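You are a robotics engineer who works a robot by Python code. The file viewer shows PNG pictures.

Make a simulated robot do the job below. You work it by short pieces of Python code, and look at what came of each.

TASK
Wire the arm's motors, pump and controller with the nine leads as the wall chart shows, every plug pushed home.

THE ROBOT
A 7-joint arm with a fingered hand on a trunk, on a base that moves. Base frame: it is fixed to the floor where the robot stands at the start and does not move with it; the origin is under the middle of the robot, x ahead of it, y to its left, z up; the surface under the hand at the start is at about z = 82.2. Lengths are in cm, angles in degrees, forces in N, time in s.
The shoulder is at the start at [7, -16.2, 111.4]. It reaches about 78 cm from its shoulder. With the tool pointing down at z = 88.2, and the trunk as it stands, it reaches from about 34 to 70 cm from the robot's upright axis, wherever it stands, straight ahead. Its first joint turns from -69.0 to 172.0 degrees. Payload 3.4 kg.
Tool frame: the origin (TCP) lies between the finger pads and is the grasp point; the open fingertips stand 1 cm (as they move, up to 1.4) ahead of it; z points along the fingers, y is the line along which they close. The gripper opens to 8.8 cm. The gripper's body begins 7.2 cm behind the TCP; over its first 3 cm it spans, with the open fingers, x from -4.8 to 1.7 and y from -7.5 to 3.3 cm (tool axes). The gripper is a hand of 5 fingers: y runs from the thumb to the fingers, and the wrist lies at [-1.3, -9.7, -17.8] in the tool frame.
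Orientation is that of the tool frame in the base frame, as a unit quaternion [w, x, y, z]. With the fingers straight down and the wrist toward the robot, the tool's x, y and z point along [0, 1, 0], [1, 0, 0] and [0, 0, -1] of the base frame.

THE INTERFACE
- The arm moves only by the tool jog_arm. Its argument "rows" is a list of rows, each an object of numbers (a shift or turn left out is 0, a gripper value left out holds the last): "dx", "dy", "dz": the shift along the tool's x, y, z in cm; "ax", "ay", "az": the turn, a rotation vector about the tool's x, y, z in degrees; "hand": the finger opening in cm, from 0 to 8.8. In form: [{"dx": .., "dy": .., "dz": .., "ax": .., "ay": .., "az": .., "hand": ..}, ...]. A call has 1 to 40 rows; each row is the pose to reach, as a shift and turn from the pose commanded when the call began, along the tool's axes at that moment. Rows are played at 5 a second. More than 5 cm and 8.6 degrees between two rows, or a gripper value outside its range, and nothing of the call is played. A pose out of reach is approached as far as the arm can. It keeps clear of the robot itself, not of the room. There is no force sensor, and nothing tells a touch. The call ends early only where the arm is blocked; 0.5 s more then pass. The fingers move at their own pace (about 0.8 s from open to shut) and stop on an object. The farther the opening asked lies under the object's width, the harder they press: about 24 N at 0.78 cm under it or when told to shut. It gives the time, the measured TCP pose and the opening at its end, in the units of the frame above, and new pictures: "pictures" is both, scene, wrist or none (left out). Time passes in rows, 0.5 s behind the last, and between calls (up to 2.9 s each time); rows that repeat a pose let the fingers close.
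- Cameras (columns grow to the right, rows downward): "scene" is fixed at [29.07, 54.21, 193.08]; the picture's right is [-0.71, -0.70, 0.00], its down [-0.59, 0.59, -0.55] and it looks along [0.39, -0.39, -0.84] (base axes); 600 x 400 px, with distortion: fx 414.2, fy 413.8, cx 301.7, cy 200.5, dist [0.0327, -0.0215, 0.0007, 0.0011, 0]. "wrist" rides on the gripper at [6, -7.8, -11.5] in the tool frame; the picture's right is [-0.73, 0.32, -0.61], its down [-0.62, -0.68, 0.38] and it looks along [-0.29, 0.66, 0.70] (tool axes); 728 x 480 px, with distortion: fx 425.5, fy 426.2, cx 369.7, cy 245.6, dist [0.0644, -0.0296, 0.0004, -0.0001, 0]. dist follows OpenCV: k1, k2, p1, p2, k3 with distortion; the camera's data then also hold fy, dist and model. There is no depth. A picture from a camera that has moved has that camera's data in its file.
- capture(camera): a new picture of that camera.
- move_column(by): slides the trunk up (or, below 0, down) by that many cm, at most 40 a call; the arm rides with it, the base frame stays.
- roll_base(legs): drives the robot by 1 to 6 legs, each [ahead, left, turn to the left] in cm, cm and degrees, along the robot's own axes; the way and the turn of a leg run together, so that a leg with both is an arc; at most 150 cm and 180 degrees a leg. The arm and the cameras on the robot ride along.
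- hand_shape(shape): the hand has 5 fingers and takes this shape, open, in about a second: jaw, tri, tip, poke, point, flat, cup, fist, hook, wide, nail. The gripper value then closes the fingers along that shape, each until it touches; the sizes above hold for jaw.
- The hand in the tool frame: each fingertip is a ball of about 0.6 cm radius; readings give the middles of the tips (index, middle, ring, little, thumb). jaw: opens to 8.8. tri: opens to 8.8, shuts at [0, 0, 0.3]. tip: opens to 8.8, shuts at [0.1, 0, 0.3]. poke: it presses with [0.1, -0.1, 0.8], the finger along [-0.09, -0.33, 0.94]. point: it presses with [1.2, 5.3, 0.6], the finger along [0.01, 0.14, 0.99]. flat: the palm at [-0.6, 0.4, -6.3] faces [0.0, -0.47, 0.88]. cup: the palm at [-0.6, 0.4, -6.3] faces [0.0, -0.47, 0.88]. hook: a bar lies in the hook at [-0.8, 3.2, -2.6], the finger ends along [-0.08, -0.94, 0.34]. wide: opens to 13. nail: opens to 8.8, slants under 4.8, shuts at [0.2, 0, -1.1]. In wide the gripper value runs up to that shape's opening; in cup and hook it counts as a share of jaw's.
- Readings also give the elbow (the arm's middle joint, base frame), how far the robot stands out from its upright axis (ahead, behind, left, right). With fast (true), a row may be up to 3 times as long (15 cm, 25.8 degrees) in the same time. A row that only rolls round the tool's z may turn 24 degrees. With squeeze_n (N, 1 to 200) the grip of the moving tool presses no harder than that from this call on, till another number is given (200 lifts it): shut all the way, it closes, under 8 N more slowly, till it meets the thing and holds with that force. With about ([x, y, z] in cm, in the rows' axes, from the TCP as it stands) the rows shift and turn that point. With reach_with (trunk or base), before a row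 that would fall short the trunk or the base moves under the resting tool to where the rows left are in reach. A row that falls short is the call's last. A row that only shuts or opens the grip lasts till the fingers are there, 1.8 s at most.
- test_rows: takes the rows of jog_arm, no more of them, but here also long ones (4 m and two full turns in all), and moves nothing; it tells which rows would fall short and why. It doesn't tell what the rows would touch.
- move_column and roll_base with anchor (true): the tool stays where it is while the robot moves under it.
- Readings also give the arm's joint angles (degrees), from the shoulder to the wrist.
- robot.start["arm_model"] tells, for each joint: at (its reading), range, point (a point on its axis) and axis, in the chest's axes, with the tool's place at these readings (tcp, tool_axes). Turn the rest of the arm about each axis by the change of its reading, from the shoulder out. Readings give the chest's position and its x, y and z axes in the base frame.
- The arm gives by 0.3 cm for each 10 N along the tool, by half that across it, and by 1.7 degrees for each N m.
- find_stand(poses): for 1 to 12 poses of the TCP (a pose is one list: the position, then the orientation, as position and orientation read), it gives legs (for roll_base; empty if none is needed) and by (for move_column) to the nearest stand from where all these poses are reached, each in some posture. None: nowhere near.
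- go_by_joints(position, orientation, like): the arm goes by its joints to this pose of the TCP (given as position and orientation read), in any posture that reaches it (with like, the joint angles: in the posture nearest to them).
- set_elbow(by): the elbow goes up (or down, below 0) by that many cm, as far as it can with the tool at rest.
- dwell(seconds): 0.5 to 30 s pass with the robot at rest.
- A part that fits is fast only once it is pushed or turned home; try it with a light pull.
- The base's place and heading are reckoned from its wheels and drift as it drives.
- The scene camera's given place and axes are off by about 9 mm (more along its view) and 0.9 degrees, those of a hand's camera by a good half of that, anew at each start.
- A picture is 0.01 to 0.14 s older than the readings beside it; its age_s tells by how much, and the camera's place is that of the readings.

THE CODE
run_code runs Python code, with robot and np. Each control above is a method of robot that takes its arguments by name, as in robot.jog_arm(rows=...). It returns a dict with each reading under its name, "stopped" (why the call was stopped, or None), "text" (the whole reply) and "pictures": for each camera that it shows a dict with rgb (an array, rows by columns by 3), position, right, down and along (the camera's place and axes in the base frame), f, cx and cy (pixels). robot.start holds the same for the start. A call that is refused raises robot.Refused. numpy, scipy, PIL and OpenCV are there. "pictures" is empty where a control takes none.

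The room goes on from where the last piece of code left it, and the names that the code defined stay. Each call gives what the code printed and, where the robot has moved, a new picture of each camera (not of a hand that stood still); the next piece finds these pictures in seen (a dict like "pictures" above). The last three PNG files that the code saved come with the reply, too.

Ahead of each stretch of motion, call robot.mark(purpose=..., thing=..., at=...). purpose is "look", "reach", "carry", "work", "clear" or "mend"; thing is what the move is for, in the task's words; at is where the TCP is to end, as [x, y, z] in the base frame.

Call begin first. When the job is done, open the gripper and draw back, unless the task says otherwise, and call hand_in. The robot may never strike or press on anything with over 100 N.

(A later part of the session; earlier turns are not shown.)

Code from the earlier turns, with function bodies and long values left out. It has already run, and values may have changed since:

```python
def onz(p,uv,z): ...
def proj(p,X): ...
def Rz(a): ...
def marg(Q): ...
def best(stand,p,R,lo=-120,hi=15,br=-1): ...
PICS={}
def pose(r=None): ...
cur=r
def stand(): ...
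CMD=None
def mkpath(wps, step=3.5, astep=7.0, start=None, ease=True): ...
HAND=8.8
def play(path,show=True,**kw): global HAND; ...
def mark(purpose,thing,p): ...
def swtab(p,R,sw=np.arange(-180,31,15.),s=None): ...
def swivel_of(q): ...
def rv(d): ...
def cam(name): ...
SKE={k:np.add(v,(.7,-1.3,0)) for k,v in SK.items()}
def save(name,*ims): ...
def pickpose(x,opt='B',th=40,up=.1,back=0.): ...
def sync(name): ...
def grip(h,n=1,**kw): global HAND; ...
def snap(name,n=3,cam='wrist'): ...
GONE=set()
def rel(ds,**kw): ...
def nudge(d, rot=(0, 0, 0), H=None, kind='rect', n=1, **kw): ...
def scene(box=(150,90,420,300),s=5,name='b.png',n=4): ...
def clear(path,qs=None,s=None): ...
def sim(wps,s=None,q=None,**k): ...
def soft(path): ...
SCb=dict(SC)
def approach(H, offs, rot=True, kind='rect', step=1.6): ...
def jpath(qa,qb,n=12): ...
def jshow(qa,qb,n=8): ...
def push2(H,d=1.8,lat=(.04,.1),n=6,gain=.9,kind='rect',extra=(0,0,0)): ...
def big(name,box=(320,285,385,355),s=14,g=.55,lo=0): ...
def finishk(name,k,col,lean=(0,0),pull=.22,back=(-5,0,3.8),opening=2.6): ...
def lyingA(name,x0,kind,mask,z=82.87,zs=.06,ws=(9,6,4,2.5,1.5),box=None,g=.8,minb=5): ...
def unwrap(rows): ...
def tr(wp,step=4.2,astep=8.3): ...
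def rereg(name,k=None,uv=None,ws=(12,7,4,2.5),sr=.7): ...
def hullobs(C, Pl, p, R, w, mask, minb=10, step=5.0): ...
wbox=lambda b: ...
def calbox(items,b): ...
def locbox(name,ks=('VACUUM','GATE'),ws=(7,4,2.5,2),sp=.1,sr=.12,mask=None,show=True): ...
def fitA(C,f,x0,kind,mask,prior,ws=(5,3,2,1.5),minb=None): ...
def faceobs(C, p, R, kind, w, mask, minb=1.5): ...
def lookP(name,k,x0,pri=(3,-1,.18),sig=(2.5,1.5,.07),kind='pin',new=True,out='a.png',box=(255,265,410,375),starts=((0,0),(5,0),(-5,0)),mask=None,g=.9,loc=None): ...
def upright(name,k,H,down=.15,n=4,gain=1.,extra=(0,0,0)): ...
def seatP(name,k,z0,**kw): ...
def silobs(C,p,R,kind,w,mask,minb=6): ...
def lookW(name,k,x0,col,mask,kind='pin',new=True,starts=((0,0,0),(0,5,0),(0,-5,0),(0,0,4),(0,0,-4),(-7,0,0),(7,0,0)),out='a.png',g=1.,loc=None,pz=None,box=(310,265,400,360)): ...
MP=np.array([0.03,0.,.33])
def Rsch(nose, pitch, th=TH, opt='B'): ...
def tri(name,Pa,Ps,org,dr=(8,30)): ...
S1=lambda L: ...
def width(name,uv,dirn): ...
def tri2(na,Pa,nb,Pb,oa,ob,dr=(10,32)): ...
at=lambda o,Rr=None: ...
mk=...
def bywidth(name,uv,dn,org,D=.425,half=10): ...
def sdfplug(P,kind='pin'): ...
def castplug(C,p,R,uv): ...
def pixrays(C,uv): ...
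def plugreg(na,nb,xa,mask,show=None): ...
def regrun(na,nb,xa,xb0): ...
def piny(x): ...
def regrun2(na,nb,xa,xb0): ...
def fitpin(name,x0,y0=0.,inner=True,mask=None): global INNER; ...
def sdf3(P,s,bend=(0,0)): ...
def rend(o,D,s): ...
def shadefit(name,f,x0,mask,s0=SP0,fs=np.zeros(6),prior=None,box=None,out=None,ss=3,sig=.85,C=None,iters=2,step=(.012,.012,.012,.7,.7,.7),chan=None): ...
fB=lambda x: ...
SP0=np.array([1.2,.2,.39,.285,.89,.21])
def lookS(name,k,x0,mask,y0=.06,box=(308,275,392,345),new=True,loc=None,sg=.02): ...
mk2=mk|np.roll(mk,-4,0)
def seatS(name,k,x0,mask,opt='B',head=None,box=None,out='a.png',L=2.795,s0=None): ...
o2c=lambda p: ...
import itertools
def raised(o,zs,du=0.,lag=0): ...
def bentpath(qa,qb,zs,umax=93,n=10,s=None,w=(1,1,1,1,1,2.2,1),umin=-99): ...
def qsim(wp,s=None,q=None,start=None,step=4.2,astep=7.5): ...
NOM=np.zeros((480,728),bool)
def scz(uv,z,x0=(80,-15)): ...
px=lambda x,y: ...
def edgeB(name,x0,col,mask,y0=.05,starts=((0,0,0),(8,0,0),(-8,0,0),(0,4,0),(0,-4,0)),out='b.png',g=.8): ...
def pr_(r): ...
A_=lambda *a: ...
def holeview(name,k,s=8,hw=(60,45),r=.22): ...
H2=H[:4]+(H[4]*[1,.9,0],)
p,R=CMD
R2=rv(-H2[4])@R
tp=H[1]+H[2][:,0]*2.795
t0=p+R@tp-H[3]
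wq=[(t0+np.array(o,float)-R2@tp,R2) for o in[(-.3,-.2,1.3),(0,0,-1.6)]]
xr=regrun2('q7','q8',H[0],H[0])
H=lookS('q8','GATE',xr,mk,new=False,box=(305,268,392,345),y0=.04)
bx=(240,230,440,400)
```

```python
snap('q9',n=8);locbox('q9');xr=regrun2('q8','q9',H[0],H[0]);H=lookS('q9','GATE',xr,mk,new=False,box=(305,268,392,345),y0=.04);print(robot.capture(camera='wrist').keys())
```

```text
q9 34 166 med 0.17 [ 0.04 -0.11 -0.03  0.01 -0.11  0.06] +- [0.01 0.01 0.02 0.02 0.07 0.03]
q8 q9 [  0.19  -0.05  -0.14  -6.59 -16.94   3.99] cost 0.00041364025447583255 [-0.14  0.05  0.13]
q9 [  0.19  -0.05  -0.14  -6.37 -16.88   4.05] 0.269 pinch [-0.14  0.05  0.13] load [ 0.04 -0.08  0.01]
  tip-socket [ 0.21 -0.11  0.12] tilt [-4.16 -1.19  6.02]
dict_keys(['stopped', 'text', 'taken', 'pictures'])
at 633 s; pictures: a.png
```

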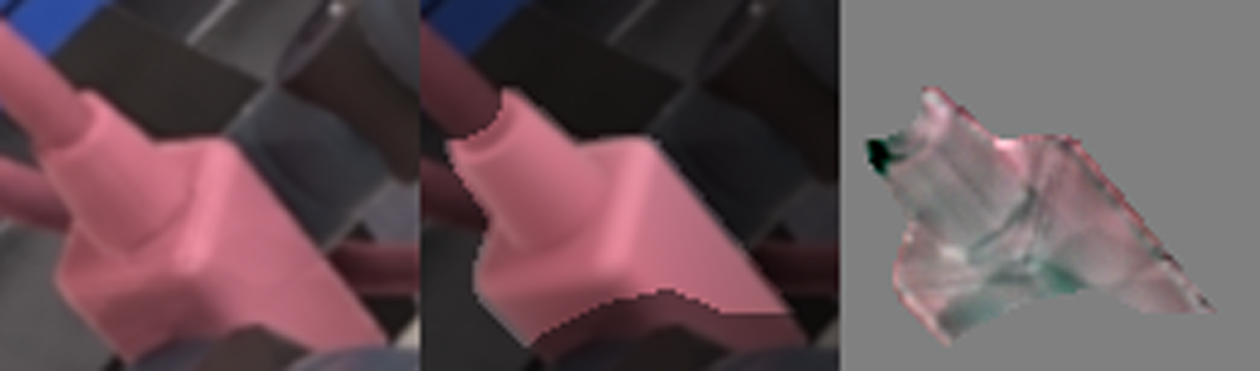

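```python
for nm,xx in(('q6',[0.06,-0.03,-0.06,-5.26,-16.13,-2.32]),('q7',[0.14,-0.04,-0.1,-6.61,-16.78,0.3]),('q9',H[0])):
    Hh=lookS(nm,'GATE',np.array(xx),np.roll(mk,0 if nm=='q6' else 5,0),new=False,box=(305,268,392,350),y0=.04,sg=1.)
```

```text
q6 [  0.12   0.02  -0.09  -5.22 -16.51  -2.25] 0.296 pinch [-0.09 -0.03  0.05] load [-1.54 -1.1   3.51]
  tip-socket [-1.98 -1.2   3.65] tilt [-2.7  10.17  5.46]
q7 [  0.11  -0.07  -0.08  -6.42 -16.72   0.41] 0.25 pinch [-0.08  0.06  0.05] load [-0.01 -0.16  0.35]
  tip-socket [ 0.   -0.18  0.51] tilt [-3.34  0.45  6.64]
q9 [  0.18  -0.05  -0.14  -6.26 -16.74   4.22] 0.259 pinch [-0.13  0.05  0.12] load [ 0.04 -0.08  0.01]
  tip-socket [ 0.22 -0.11  0.13] tilt [-4.24 -1.38  5.88]
at 633 s; pictures: a.png
```

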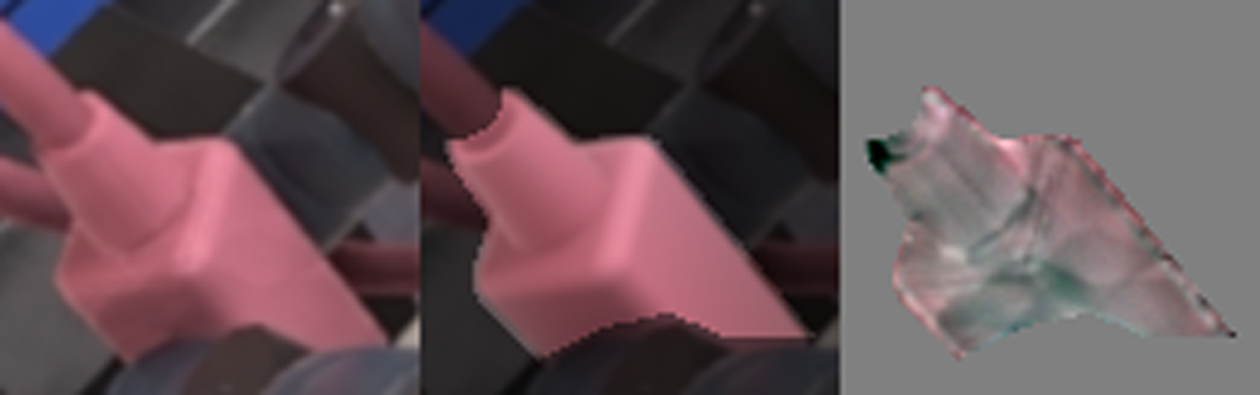

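```python
mq=np.roll(mk,4,0);FREE=PICS['q9']['fit'][0]-CMD[0]
d=np.array([-.23,.12,0])
r=rel([d+[0,0,.02],d+[0,0,-.1],d+[0,0,-.3],d+[0,0,-.52]])
snap('q10',n=8);locbox('q10');xr=regrun2('q9','q10',H[0],H[0]);H=lookS('q10','GATE',xr,mk,new=False,box=(305,268,392,350),y0=.05)
```

```text
t 633.7 p [81.41 47.95 88.25] w 0.68 q [10.6, 0.1, -6.1, 68.8, -72.4, -46.3, 162.2] stop None
  err [-0.07  0.12 -0.3 ] [-0.13 -0.23  0.33]
  q10 37 131 med 0.13 [ 0.07  0.02  0.01 -0.02 -0.03  0.08] +- [0.01 0.   0.02 0.02 0.06 0.02]
q9 q10 [  0.17  -0.05  -0.15  -6.27 -17.62   4.57] cost 0.020043329956364125 [-0.12  0.04  0.13]
q10 [  0.16  -0.06  -0.15  -7.24 -17.99   4.17] 0.271 pinch [-0.11  0.05  0.13] load [ 0.03  0.01 -0.01]
  tip-socket [-0.03 -0.01 -0.38] tilt [-4.85 -0.39  6.88]
at 634 s; pictures: scene, wrist, a.png
```

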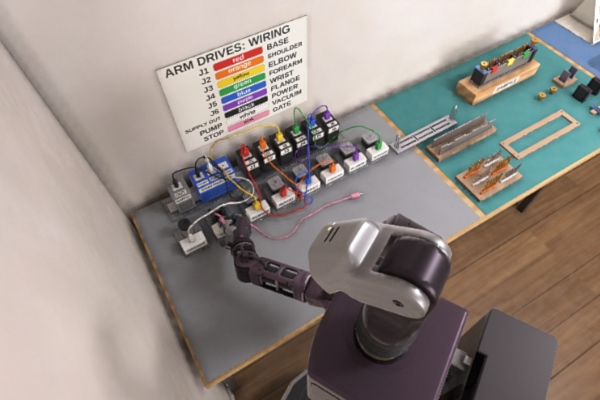

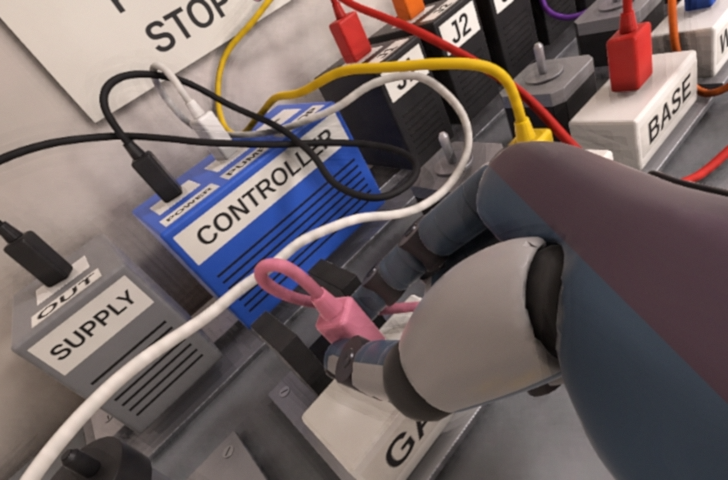

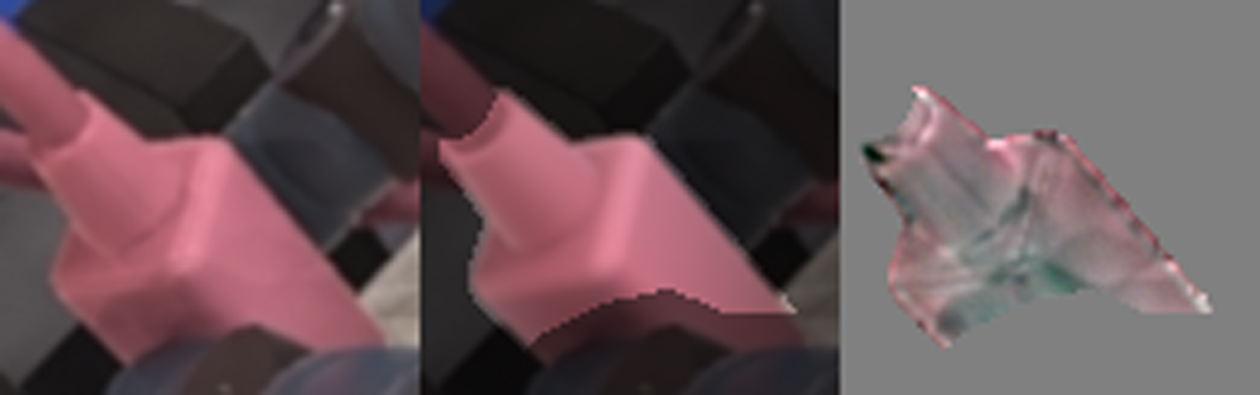

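```python
ds=upright('q10','GATE',H,down=.2,n=3);print(ds[-1]);p,R=CMD;m=p+R@MP
path=[]
for i,dd in enumerate(ds):
    R2=R@rv([0,-5*(i+1)/3,0]);path.append((m+dd-R2@MP,R2,HAND))
print(R[:,2],R2[:,2])
if R2[2,2]<R[2,2]:
    r=play(path)
    snap('q11',n=8);locbox('q11');xr=regrun2('q10','q11',H[0],H[0]+[0,0,0,0,4,-2]);H=lookS('q11','GATE',xr,mk,new=False,box=(305,268,392,350),y0=.05)
```

```text
[ 0.02 -0.22 -0.2 ]
[ 0.83  0.39 -0.4 ] [ 0.79  0.37 -0.48]
t 634.8 p [81.27 47.74 88.11] w 0.6 q [10.6, -0.6, -4.4, 71.6, -65.6, -47.7, 151.3] stop None
  err [-0.24  0.13 -0.27] [-0.17  0.05  0.33]
  q11 35 170 med 0.17 [ 0.12 -0.02  0.02  0.   -0.16  0.07] +- [0.01 0.   0.02 0.02 0.06 0.02]
q10 q11 [ 0.06 -0.06 -0.2  -3.81 -7.83  2.02] cost 0.04000569539618604 [-0.03  0.05  0.14]
q11 [ 0.06 -0.08 -0.18 -5.03 -7.96  1.59] 0.383 pinch [-0.02  0.07  0.13] load [-0.09 -0.05  0.03]
  tip-socket [ 0.01 -0.03 -0.44] tilt [ 0.03 -3.62  5.16]
at 635 s; pictures: scene, wrist, a.png
```

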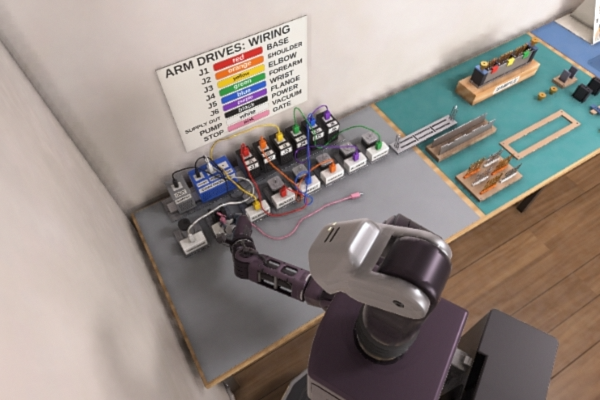

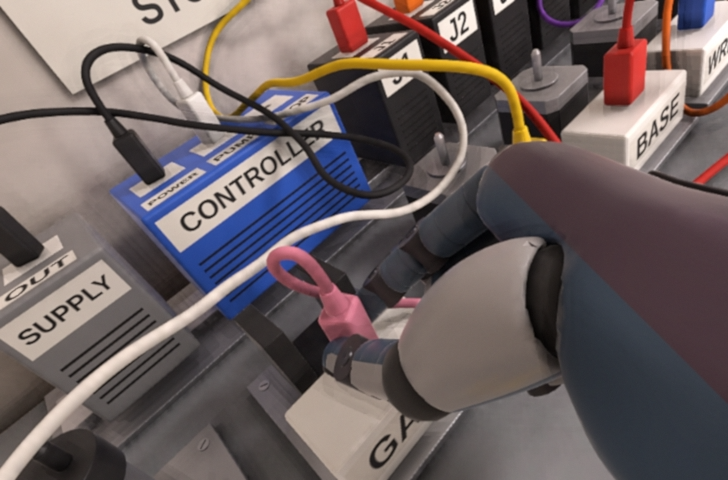

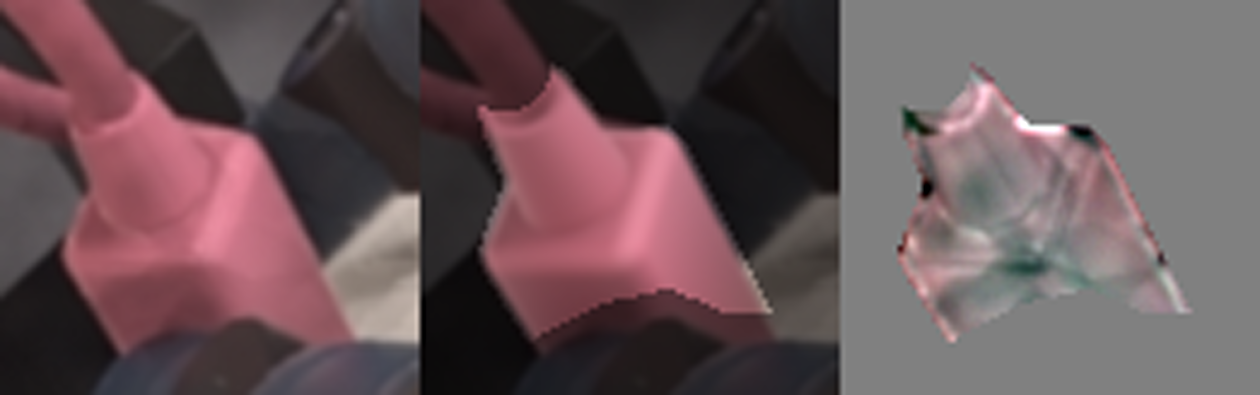

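```python
p,R=CMD
r=play([(p+np.array(d),R,0.) for d in([.13,.01,-.12],[.16,.03,-.35],[.15,.05,-.6],[.14,.07,-.85],[.13,.09,-1.1])],squeeze_n=200)
snap('q12',n=8);locbox('q12');xr=regrun2('q11','q12',H[0],H[0]+[-.12,0,0,0,-2,0]);H=lookS('q12','GATE',xr,mk2,new=False,box=(305,262,392,350),y0=.06)
```

```text
t 636.5 p [81.51 47.81 87.46] w 0.46 q [11.5, -0.5, -4.7, 68.4, -67.8, -47.0, 154.7] stop None
  err [-0.13  0.11  0.18] [-0.22 -0.57  0.31]
  q12 36 127 med 0.16 [ 0.02 -0.02 -0.03  0.02 -0.04  0.06] +- [0.01 0.   0.01 0.03 0.06 0.02]
q11 q12 [ -0.02  -0.08  -0.17  -6.15 -13.13  -1.71] cost 0.03633477443402227 [0.05 0.07 0.1 ]
q12 [ -0.05  -0.08  -0.2   -4.82 -11.64  -0.84] 0.318 pinch [0.09 0.07 0.12] load [-0.1  -0.08  0.43]
  tip-socket [-0.07  0.06 -1.04] tilt [0.59 0.31 5.15]
at 636 s; pictures: scene, wrist, a.png
```

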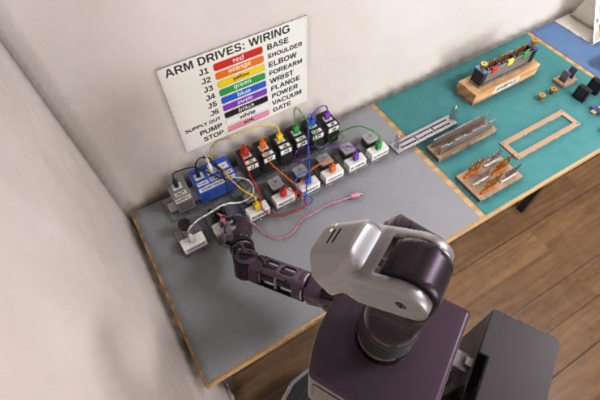

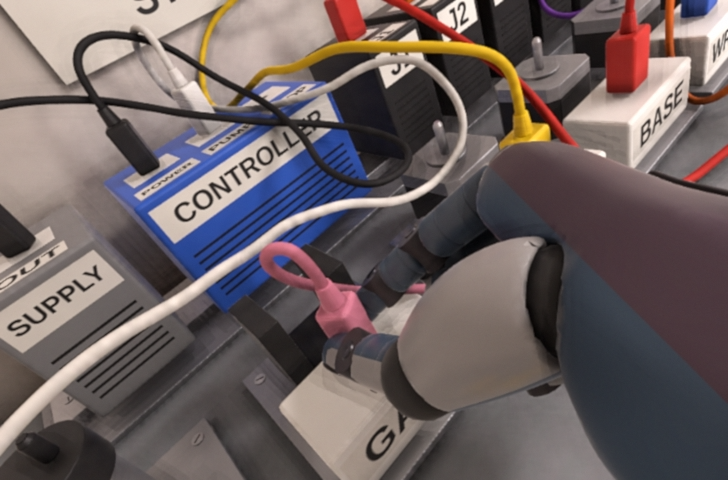

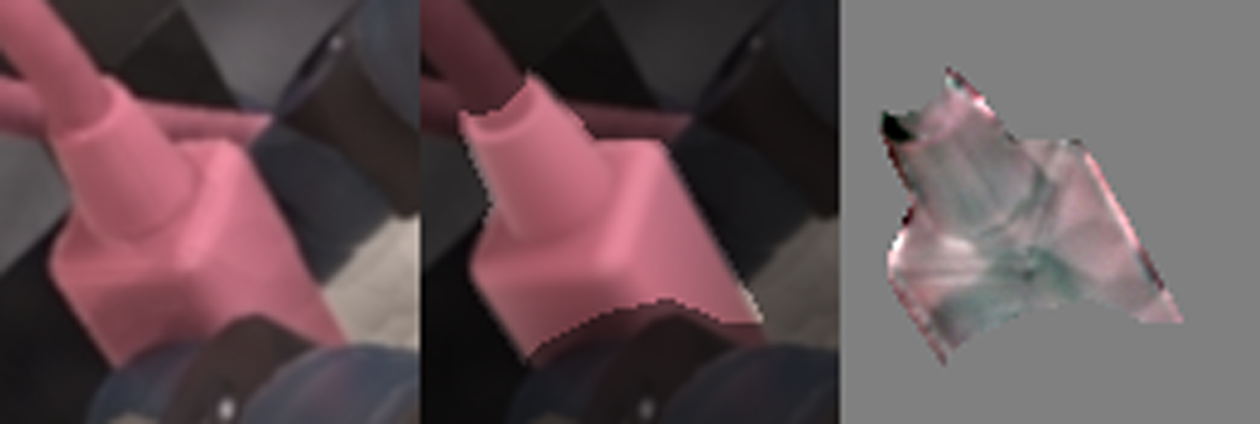

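```python
H0=H[:4]+(np.zeros(3),)
r=push2(H0,.8,lat=(0.,.06),n=4,kind='pin')
snap('q13',n=8);locbox('q13');xr=regrun2('q12','q13',H[0],H[0]+[-.08,0,0,0,0,0]);H=lookS('q13','GATE',xr,mk2,new=False,box=(305,262,392,350),y0=.06)
z=seatS('q13','GATE',[0,0,H[3][2],0,0,H[4][2]],mk2,box=(305,262,392,350),out='b.png')
```

```text
t 637.6 p [81.61 47.72 86.97] w 0.43 q [12.2, -0.4, -5.0, 66.0, -69.4, -46.6, 157.1] stop None
  err [-0.02 -0.03  0.49] [-0.18 -0.83  0.4 ]
  q13 38 97 med 0.14 [-0.02  0.07 -0.04  0.    0.07  0.03] +- [0.01 0.   0.01 0.03 0.06 0.02]
q12 q13 [ -0.08  -0.08  -0.18  -5.16 -12.84  -1.11] cost 0.02760539541216058 [0.12 0.07 0.1 ]
q13 [ -0.13  -0.08  -0.19  -5.28 -12.01   0.15] 0.318 pinch [0.17 0.06 0.1 ] load [-0.05 -0.09  0.76]
  tip-socket [-0.02  0.03 -1.44] tilt [-0.45  0.02  5.47]
q13 GATE axis,depth,tilt [-0.    0.03 -1.45 -0.56  0.03  4.73] 0.333
at 638 s; pictures: scene, wrist, a.png, b.png
```

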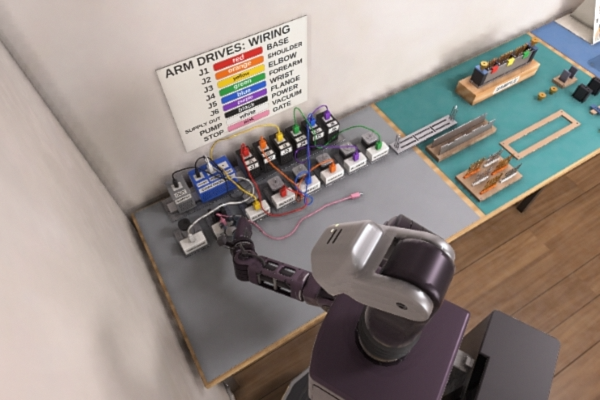

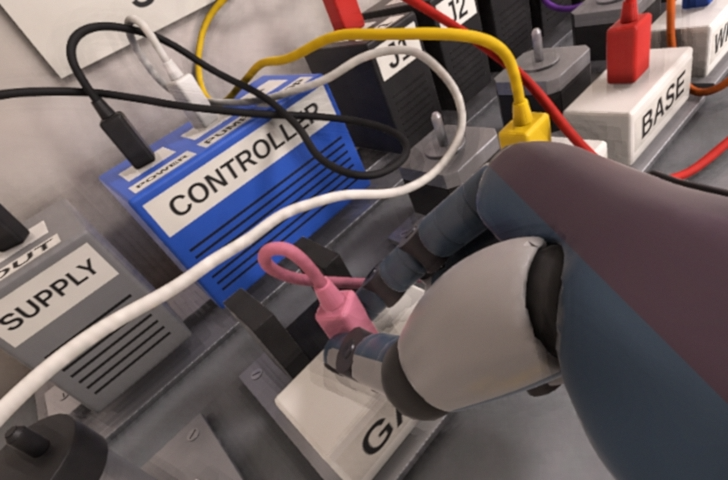

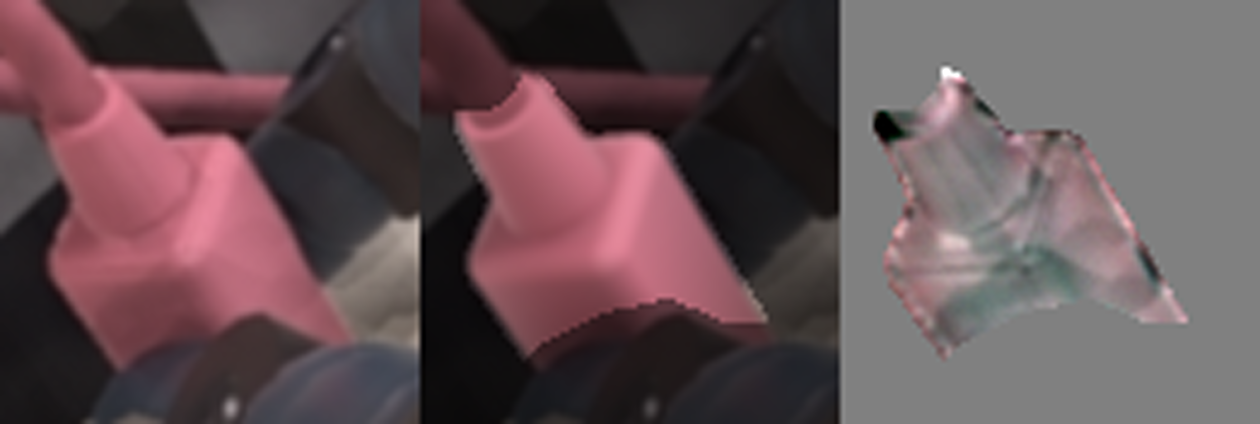

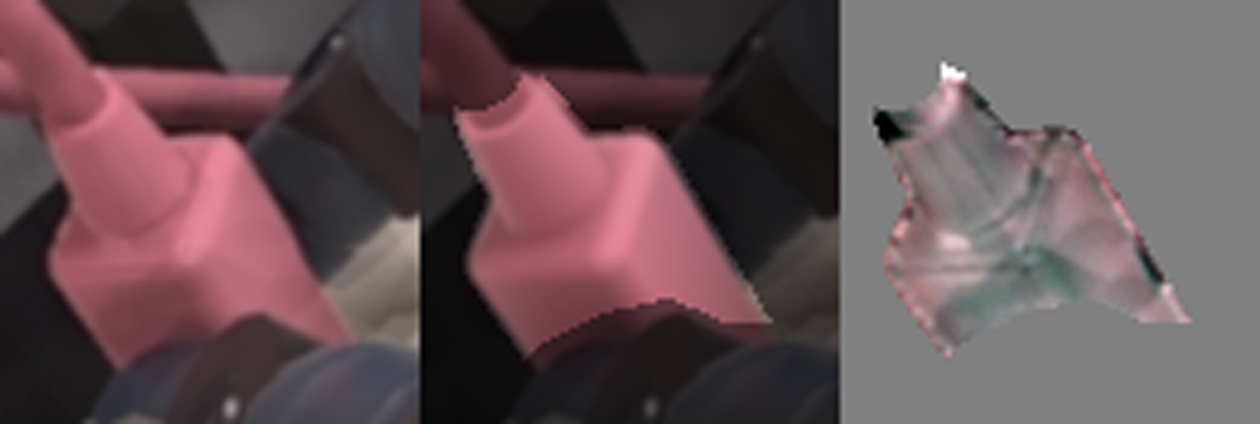

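```python
mark('work','light pull on the pink plug in GATE',CMD[0]+[0,0,1.2])
p2,R2,back=finishk('q13','GATE','pink',pull=.3)
snap('q14',n=8);locbox('q14');print('load',PICS['q14']['fit'][0]-CMD[0]-FREE)
z=seatS('q14','GATE',[0,0,-1.42,0,0,5],mk,box=(305,262,392,350))
scene((300,170,400,230),10,'b.png',n=6)
```

```text
t 638.5 p [81.5  47.84 87.32] w 0.46 q [11.5, -0.7, -4.4, 68.6, -67.3, -47.1, 153.9] stop None
  err [-0.09  0.18 -0.36] [-0.2   0.04  0.17]
  pull raw [-0.09  0.18 -0.36]
  q14 37 123 med 0.16 [ 0.09 -0.07 -0.11 -0.03 -0.05  0.11] +- [0.01 0.   0.01 0.03 0.06 0.02]
load [ 0.05  0.01 -0.19]
q14 GATE axis,depth,tilt [-0.    0.02 -1.44 -0.58  0.26  3.43] 0.337
at 638 s; pictures: scene, wrist, a.png, b.png
```

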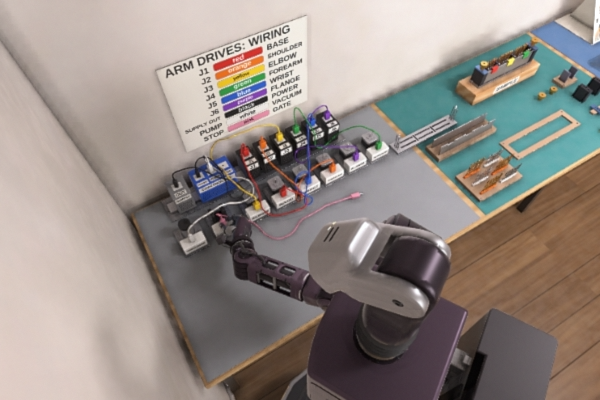

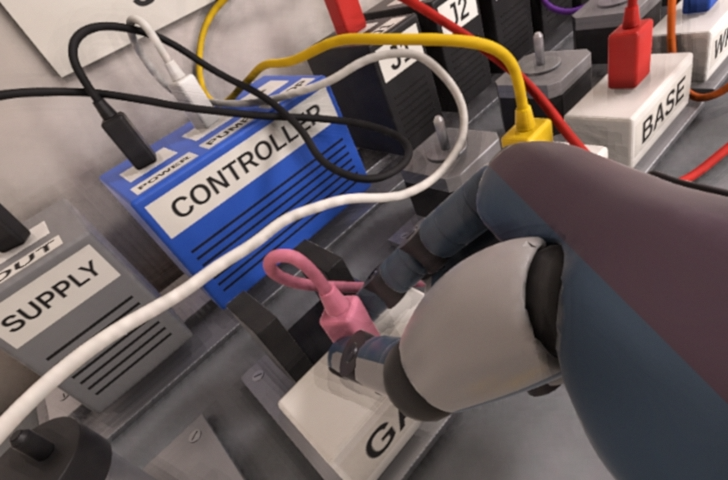

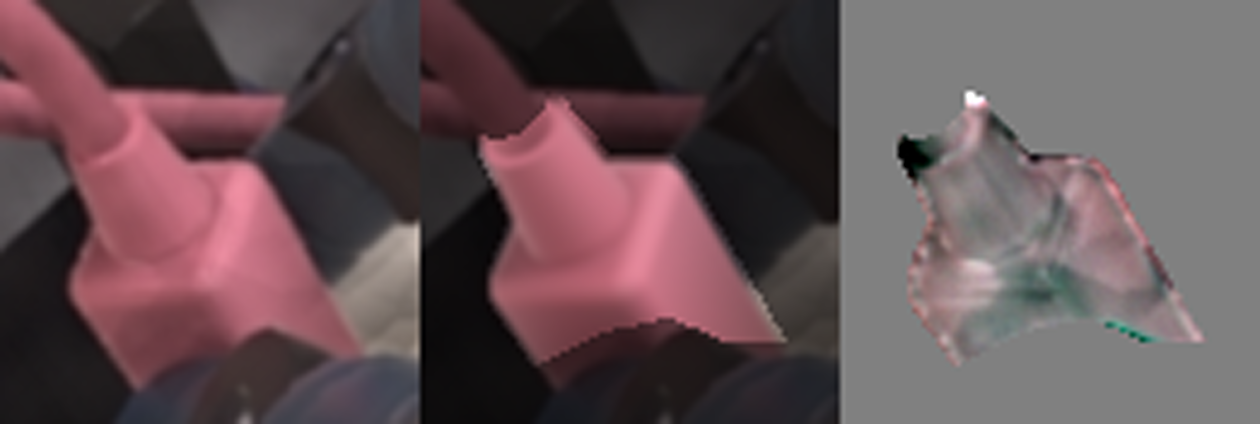

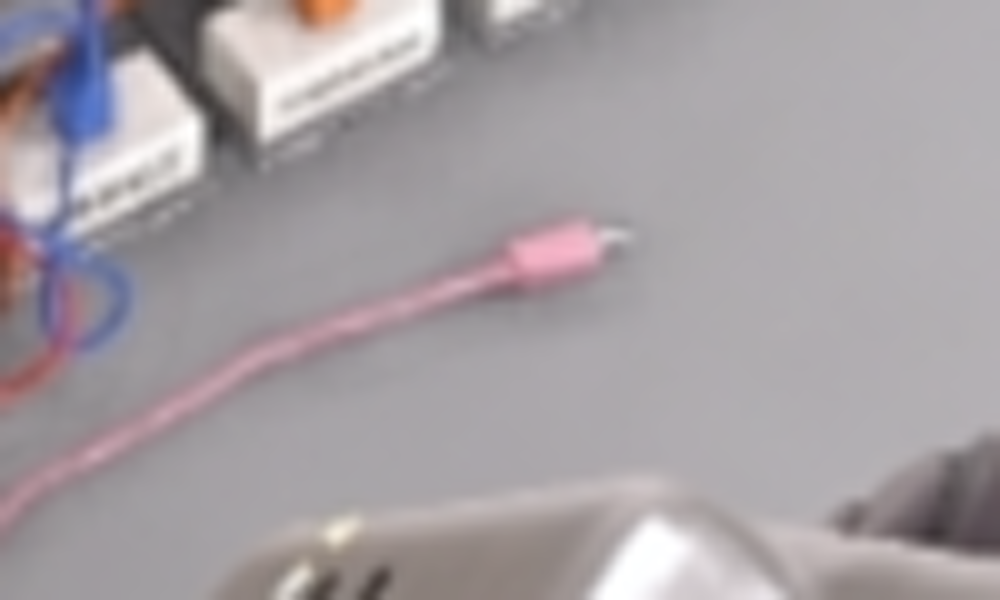

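```python
im=scene((320,150,400,210),12,'b.png',n=6)
# offset of the scene camera from the seated orange and purple plugs
R_,G_,B_=[im[...,i] for i in range(3)]
def cen(m,box):
    mm=np.zeros_like(m);mm[box[1]:box[3],box[0]:box[2]]=m[box[1]:box[3],box[0]:box[2]];y,x=np.nonzero(mm);return np.array([x.mean(),y.mean()])
co=cen((R_-B_>90),(327,163,338,175));cp=cen((B_-G_>50),(350,152,362,163));ck=cen((R_-G_>45),(351,190,361,201))
offs=[c-proj(SCb,(SKE[k]+[0,0,1.4])[None])[0] for c,k in((co,'SHOULDER'),(cp,'FLANGE'))];print(offs,ck);o_=np.mean(offs,0)
X2=scz(ck-o_,82.9);a_,b_=scz(np.array([350.6,196.3])-o_,82.9),scz(np.array([362.4,193.1])-o_,82.9);N2=np.degrees(np.arctan2(*(b_-a_)[1::-1]));print(X2,N2)
pg,Rg_=pickpose(np.r_[X2,N2],'B',40,.1,.3);swtab(pg,Rg_,sw=np.arange(-90,16,15.))
```

```text
[array([-1.4,  3.6]), array([-1.35,  3.04])] [354.78 195.03]
[70.07  8.21 82.9 ] -103.60682799757679
-90.0 ez 113 [ -8.  54. -23.  83.  -4. -72.  62.] 9 [ 176.   72. -118.] -12
-75.0 ez 110 [-12.  45.  -8.  83. -11. -71.  50.] 10 [ 169.   71. -130.] -5
-60.0 ez 107 [-13.  36.   4.  83. -18. -68.  39.] 13 [ 162.   68. -141.] 2
-45.0 ez 105 [-11.  27.  15.  83. -24. -64.  28.] 17 [ 156.   64. -152.] 8
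-30.0 ez 103 [ -8.  18.  25.  83. -29. -60.  18.] 21 [ 151.   60. -162.] 10
-15.0 ez 102 [ -3.  10.  36.  83. -34. -54.   7.] 27 [ 146.   54. -173.] -1
0.0 ez 101 [  3.   4.  47.  83. -37. -48.  -5.] 27 [143.  48. 175.] -3
15.0 ez 102 [ 11.  -2.  59.  83. -39. -41. -17.] 21 [141.  41. 163.] 9
at 638 s; pictures: b.png
```

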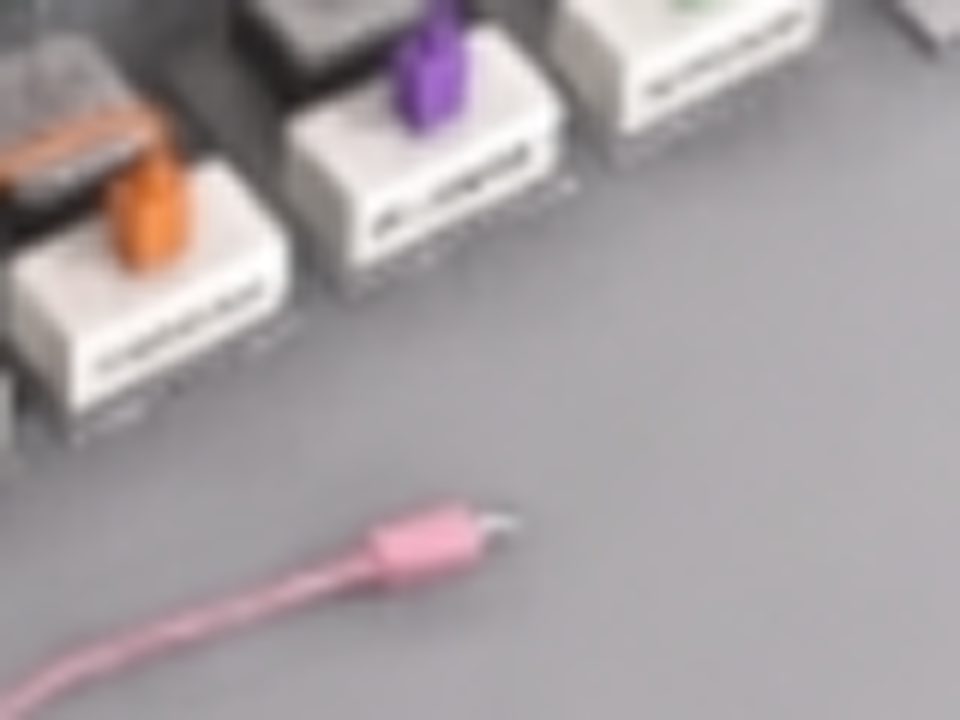

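```python
p,R=CMD;pre=pg+[0,.5,4.5];res_=[]
w0=[(p+back*.45,R,2.5),(p+back*1.1,R,2.5)]
for (n1,p1),(n2,p2_),u2,z2 in itertools.product(((-130,90),(-110,90),(-100,80)),((-80,60),(-70,45),(-90,55),(-85,35)),(72,75),(95,)):
    wp=w0+[(A_(75,36,95),Rsch(n1,p1,40),2.5),(A_(u2,21,z2),Rsch(n2,p2_,40),2.5),(pre,Rg_,2.5)];r=qsim(wp,step=3.5,astep=7);res_.append((round(r['m']),round(r['sw']),round(r['jump']),r['n'],n1,p1,n2,p2_,u2,z2,r['q'].round().tolist()))
res_.sort(reverse=True)
for a in res_[:10]: print(a)
```

```text
(6, -124, 103, 27, -100, 80, -80, 60, 75, 95, [30.0, 74.0, -82.0, 94.0, 15.0, -75.0, 86.0])
(5, -118, 10, 28, -100, 80, -70, 45, 72, 95, [18.0, 73.0, -67.0, 94.0, 13.0, -76.0, 82.0])
(5, -118, 9, 26, -100, 80, -85, 35, 75, 95, [17.0, 73.0, -66.0, 94.0, 13.0, -76.0, 81.0])
(5, -120, 20, 29, -110, 90, -70, 45, 75, 95, [21.0, 73.0, -71.0, 94.0, 13.0, -76.0, 83.0])
(5, -121, 16, 28, -100, 80, -70, 45, 75, 95, [24.0, 73.0, -75.0, 94.0, 14.0, -76.0, 84.0])
(4, -112, 17, 26, -100, 80, -90, 55, 72, 95, [6.0, 71.0, -51.0, 94.0, 10.0, -77.0, 77.0])
(4, -112, 9, 25, -130, 90, -85, 35, 72, 95, [6.0, 71.0, -51.0, 94.0, 10.0, -77.0, 77.0])
(4, -113, 10, 26, -110, 90, -90, 55, 75, 95, [8.0, 71.0, -54.0, 94.0, 10.0, -77.0, 77.0])
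(4, -114, 9, 25, -130, 90, -85, 35, 75, 95, [10.0, 72.0, -57.0, 94.0, 11.0, -77.0, 78.0])
(4, -115, 9, 26, -110, 90, -85, 35, 72, 95, [11.0, 72.0, -58.0, 94.0, 11.0, -77.0, 79.0])
at 638 s; pictures: none, as the robot has not moved
```

```python
pb=p+back*1.1+[0,0,2];qa=best(stand(),pb,R,lo=5,hi=5)[1];print(pb,qa)
for h in(4.5,8):
  qb=best(stand(),pg+[0,.5,h],Rg_,lo=-15,hi=-15)[1];print(qb);jshow(qa,qb,10)
```

```text
[76.6  45.34 93.86] [ -0.86  -3.41  -1.66  97.76 -57.02 -52.57 132.67]
[ -3.92  10.48  35.82  93.95 -29.91 -62.54   0.72]
[76.6 45.5 93.8] z [ 0.79  0.38 -0.48] y [ 0.42 -0.91 -0.01]
[76.9 41.9 92.1] z [ 0.73  0.29 -0.62] y [ 0.45 -0.89  0.12]
[76.9 38.2 90.5] z [ 0.65  0.18 -0.74] y [ 0.49 -0.84  0.22]
[76.7 34.4 89.2] z [ 0.56  0.07 -0.83] y [ 0.55 -0.78  0.3 ]
[76.2 30.6 88.2] z [ 0.45 -0.04 -0.89] y [ 0.62 -0.71  0.35]
[75.6 26.8 87.5] z [ 0.34 -0.16 -0.93] y [ 0.69 -0.63  0.36]
[74.7 23.1 87. ] z [ 0.22 -0.27 -0.94] y [ 0.77 -0.54  0.34]
[73.7 19.4 86.8] z [ 0.11 -0.37 -0.92] y [ 0.84 -0.46  0.29]
[72.6 15.9 86.9] z [ 0.01 -0.46 -0.89] y [ 0.9  -0.38  0.21]
[71.4 12.5 87.2] z [-0.08 -0.55 -0.83] y [ 0.95 -0.31  0.11]
[70.2  9.2 87.7] z [-0.15 -0.62 -0.77] y [ 0.97 -0.23 -0.  ]
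clear: {}
[ -3.91  11.3   36.45 100.88 -27.34 -68.81  -3.71]
[76.6 45.5 93.8] z [ 0.79  0.38 -0.48] y [ 0.42 -0.91 -0.01]
[76.9 41.7 92.4] z [ 0.73  0.28 -0.62] y [ 0.44 -0.89  0.12]
[77.  37.8 91.2] z [ 0.65  0.18 -0.74] y [ 0.48 -0.85  0.22]
[76.7 33.9 90.3] z [ 0.56  0.06 -0.83] y [ 0.54 -0.79  0.3 ]
[76.3 30.1 89.6] z [ 0.45 -0.05 -0.89] y [ 0.6  -0.72  0.35]
[75.6 26.3 89.2] z [ 0.34 -0.17 -0.93] y [ 0.68 -0.64  0.36]
[74.7 22.6 89.1] z [ 0.22 -0.27 -0.94] y [ 0.76 -0.55  0.34]
[73.6 19.  89.2] z [ 0.11 -0.37 -0.92] y [ 0.83 -0.47  0.29]
[72.5 15.6 89.6] z [ 0.01 -0.47 -0.88] y [ 0.9  -0.39  0.21]
[71.4 12.3 90.3] z [-0.08 -0.55 -0.83] y [ 0.94 -0.31  0.11]
[70.2  9.2 91.2] z [-0.15 -0.62 -0.77] y [ 0.97 -0.23 -0.  ]
clear: {}
at 638 s; pictures: none, as the robot has not moved
```

```python
qb=best(stand(),pre,Rg_,lo=-15,hi=-15)[1];o=jpath(qa,qb,10)
for us,zs in(([76.5,73.5,71,69.5,68.5,68,68,68.3,68.8,69.4,70.1],[92,92,91.5,91,90.5,90,89.5,89,88.5,88,87.7]),):
  for lead in(0,):
    wp=w0+[(A_(us[i],o[i][0][1],zs[i]),o[i][1],2.5) for i in range(2,10,2)]+[(pre,Rg_,2.5)];r=qsim(wp,step=3.5,astep=7);pr_(r);clear(r['path'],r['o']);print(tr(wp,3.5,7))
    for a,b in zip(r['path'][::3],r['o'][::3]): print(a[0].round(),b[0].round(),round(swivel_of(b[0])),round(marg(b[0])),round(best(stand(),a[0],a[1],lo=-60,hi=5)[0]))
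Xr=[scz(np.array(a,float)-o_,z_) for a,z_ in(((276,215.5),87),((290,213),87),((304,208),87),((313,200),87),((309,205),87))];print(np.round(Xr,1))
```

```text
{'n': np.int64(21), 'err': np.float64(0.0), 'm': np.float64(0.0), 'jump': np.float64(9.1), 'q': array([-15.4,  52.8,  -9.2,  94. ,  -4.2, -78.5,  52.3]), 'sw': np.float64(-81.5)}
clear: {'boxes': (2.4, 'ring', 0)}
(21, 'every row is in reach')
[80. 47. 89.] [  7.   2.  -7.  79. -61. -52. 149.] -4 23 22
[75. 44. 92.] [ -2.  10. -15.  98. -52. -66. 139.] -14 15 23
[71. 38. 91.] [ -8.  21. -20. 109. -45. -80. 126.] -29 1 20
[69. 31. 91.] [-15.  22. -11. 114. -40. -81. 102.] -33 0 20
[68. 24. 90.] [-18.  25.  -2. 113. -33. -81.  79.] -41 0 20
[69. 18. 89.] [-19.  32.   2. 108. -23. -81.  62.] -53 0 21
[69. 12. 88.] [-18.  45.  -3. 100. -11. -81.  56.] -71 0 23
[[74.2 34.4 87. ]
 [72.8 30.4 87. ]
 [72.1 25.9 87. ]
 [73.2 22.1 87. ]
 [72.2 24.1 87. ]]
at 638 s; pictures: scene, wrist
```

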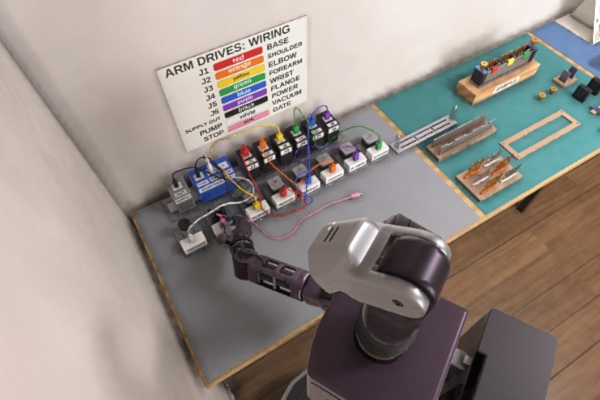

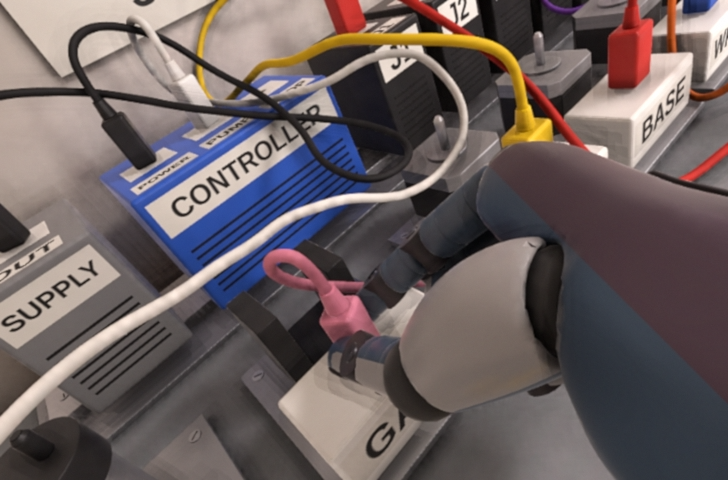

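```python
p,R=CMD;mark('clear','pink lead plug in GATE',p+back)
r=play([(p+[0,0,-.15],R,1.3),(p+[0,0,-.15],R,2.4),(p+back*.12+[0,0,-.1],R,2.5),(p+back*.35,R,2.5),(p+back*.65,R,2.5),(p+back,R,2.5)])
GONE.add('GATE');snap('q15',n=4)
mark('reach','second plug of the pink lead',pg)
wp=wp[2:];t=tr(wp,3.3,7);print(t)
if t[1].startswith('every'):
    r=play(soft(mkpath(wp,3.3,7)));snap('r1',n=5);print(swivel_of(np.array(cur['joint angles'])))
save('a.png',PICS['q15']['rgb'])
```

```text
t 640.7 p [76.82 45.63 91.17] w 2.59 q [0.4, 1.8, -7.4, 91.1, -58.5, -54.6, 142.8] stop None
  err [-0.23  0.08 -0.31] [-0.2   0.04  0.17]
(19, 'every row is in reach')
t 645.6 p [70.11  9.28 87.52] w 2.59 q [-12.9, 26.9, 17.7, 94.1, -21.3, -71.8, 22.1] stop None
  err [-0.08  0.12 -0.19] [-0.16  0.1   0.46]
-42.80415850854427
at 646 s; pictures: scene, wrist, a.png
```

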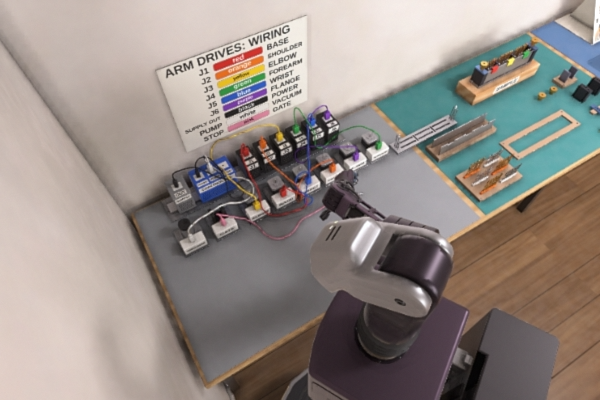

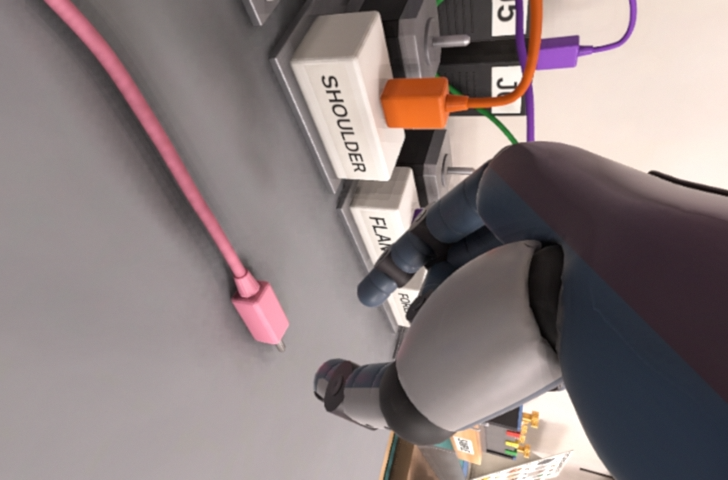

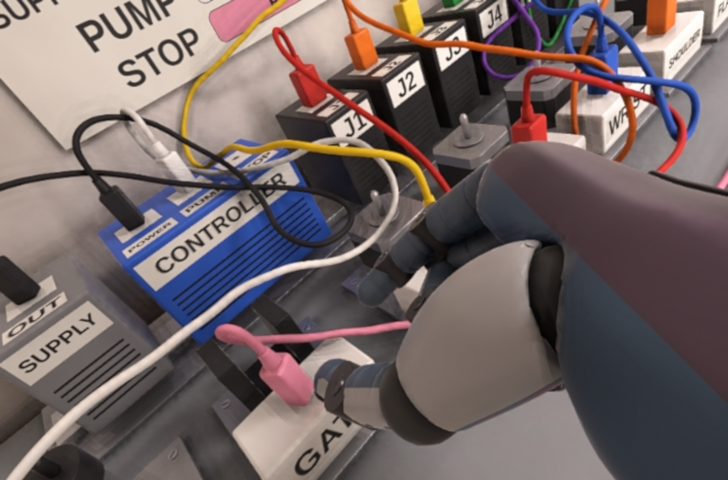

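```python
locbox('q15');m15=np.zeros((480,728),bool);m15[355:,312:]=True;z=seatS('q15','GATE',[0,0,-1.4,0,0,4],m15,out='c.png')
C=cam('r1');X=onz(C,(261,313),82.87);print(X)
xp=lyingA('r1',np.r_[X,-100],'pin',NOM,zs=.3,ws=(6,4,2.5,1.5))
f6=lambda x:(np.array(x[:3]),Rz(x[3])@rv([0,x[4],0])@rv([x[5],0,0]));O=[]
z6,s_,c,sd=shadefit('r1',f6,np.r_[xp,0,0],NOM,s0=SP0,C=C,out=O);print(z6,c,sd);save('b.png',O[0])
```

```text
q15 23 236 med 0.18 [ 0.03 -0.04  0.03  0.1  -0.1   0.16] +- [0.01 0.01 0.03 0.03 0.07 0.03]
q15 GATE axis,depth,tilt [-0.01  0.02 -1.41 -0.98  0.03  6.37] 0.291
[70.35  8.3  82.87]
r1 lying [  70.44    8.13   82.77 -102.49] (116, 23, 0.14) [0.02 0.05 0.03 0.21]
[  70.45    8.16   82.77 -103.22   -0.78   -0.81] 0.24426300241549087 [0.   0.01 0.01 0.11 0.13 0.33]
at 646 s; pictures: c.png, a.png, b.png
```

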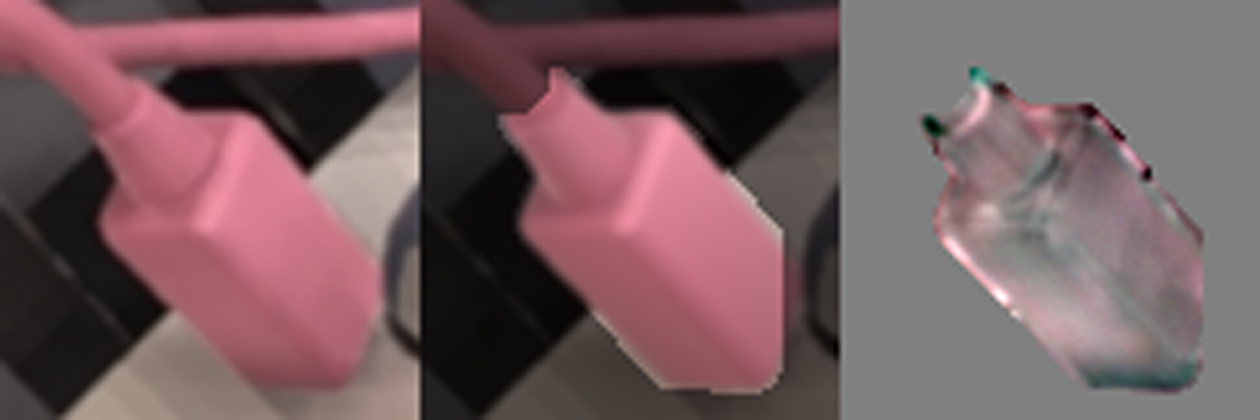

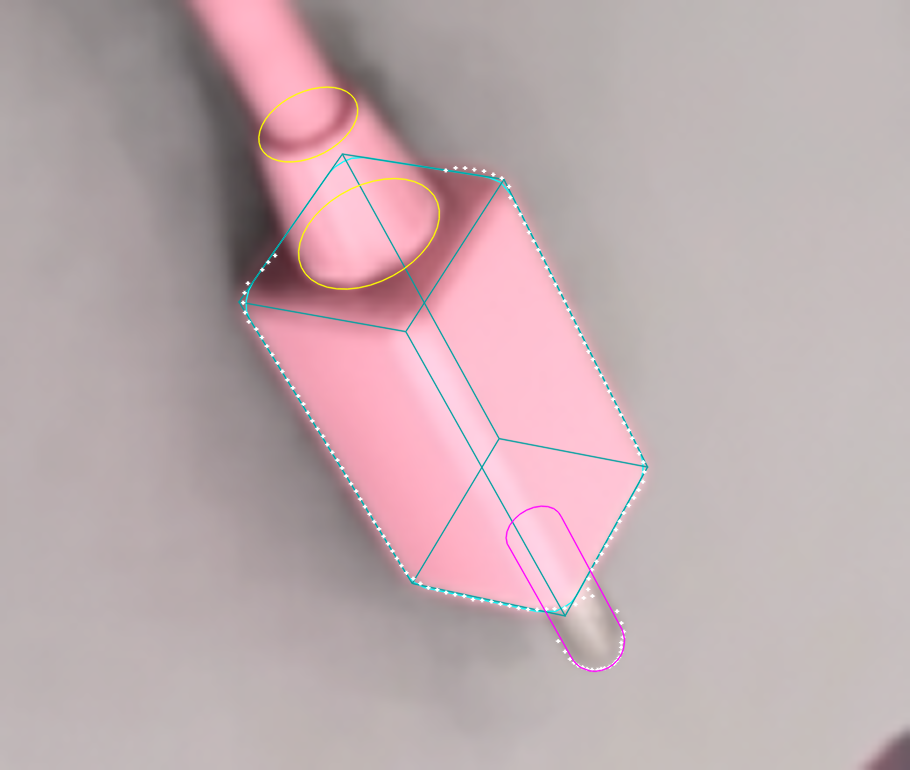

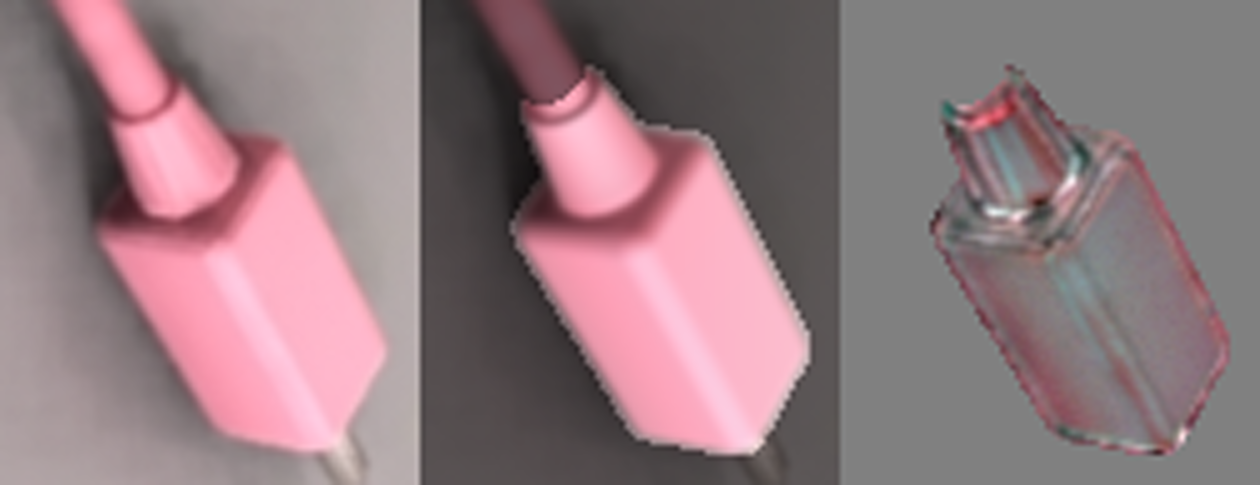

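```python
TH=47;sync('r1');xq=np.r_[70.45,8.15,82.78,-103.];pg,Rg_=pickpose(xq,'B',TH,.18,.35)
wp=[(pg+[0,0,1.6],Rg_),(pg+[0,0,.5],Rg_),(pg,Rg_)];oo=sim(wp);t=tr(wp);print(t)
if t[1].startswith('every'):
    mark('reach','second plug of the pink lead',pg)
    r=play(soft(mkpath(wp,1.6,5)))
    grip(.4,squeeze_n=15);print('shift',pose()[0]-CMD[0])
    snap('r2',n=5);xe=edgeB('r2',[.3,0,-.1,-3,0,0],'pink',mk);print(piny(xe))
```

```text
sim: 2 rows worst 0.0 0.0 min margin 10.8 max step 7.0 end [ -9.  30.   7.  79. -29. -68.  33.] -49
clear: {'table': (1.3, 'thb2', 1)}
(2, 'every row is in reach')
t 647.1 p [70.59  8.57 83.12] w 2.59 q [-7.9, 25.2, 12.5, 79.4, -32.3, -65.7, 28.4] stop None
  err [ 0.02 -0.11 -0.02] [ 0.17 -0.17 -0.18]
t 648.9 p [70.63  8.61 83.15] w 0.82 q [-7.9, 25.2, 12.5, 79.5, -32.3, -65.7, 28.4] stop None
  tips [0.16, 0.92, 0.29] [-0.26, -1.03, 0.2]
shift [ 0.06 -0.07  0.01]
[([0.22, -0.06, -0.14, -13.85, -0.78, 8.15], (89, 0.224)), ([0.23, -0.06, -0.13, -14.62, -1.05, 7.87], (89, 0.225)), ([0.22, -0.05, -0.14, -13.66, -0.73, 8.19], (90, 0.233))]
[-0.18  0.06  0.09]
at 649 s; pictures: scene, wrist, b.png
```

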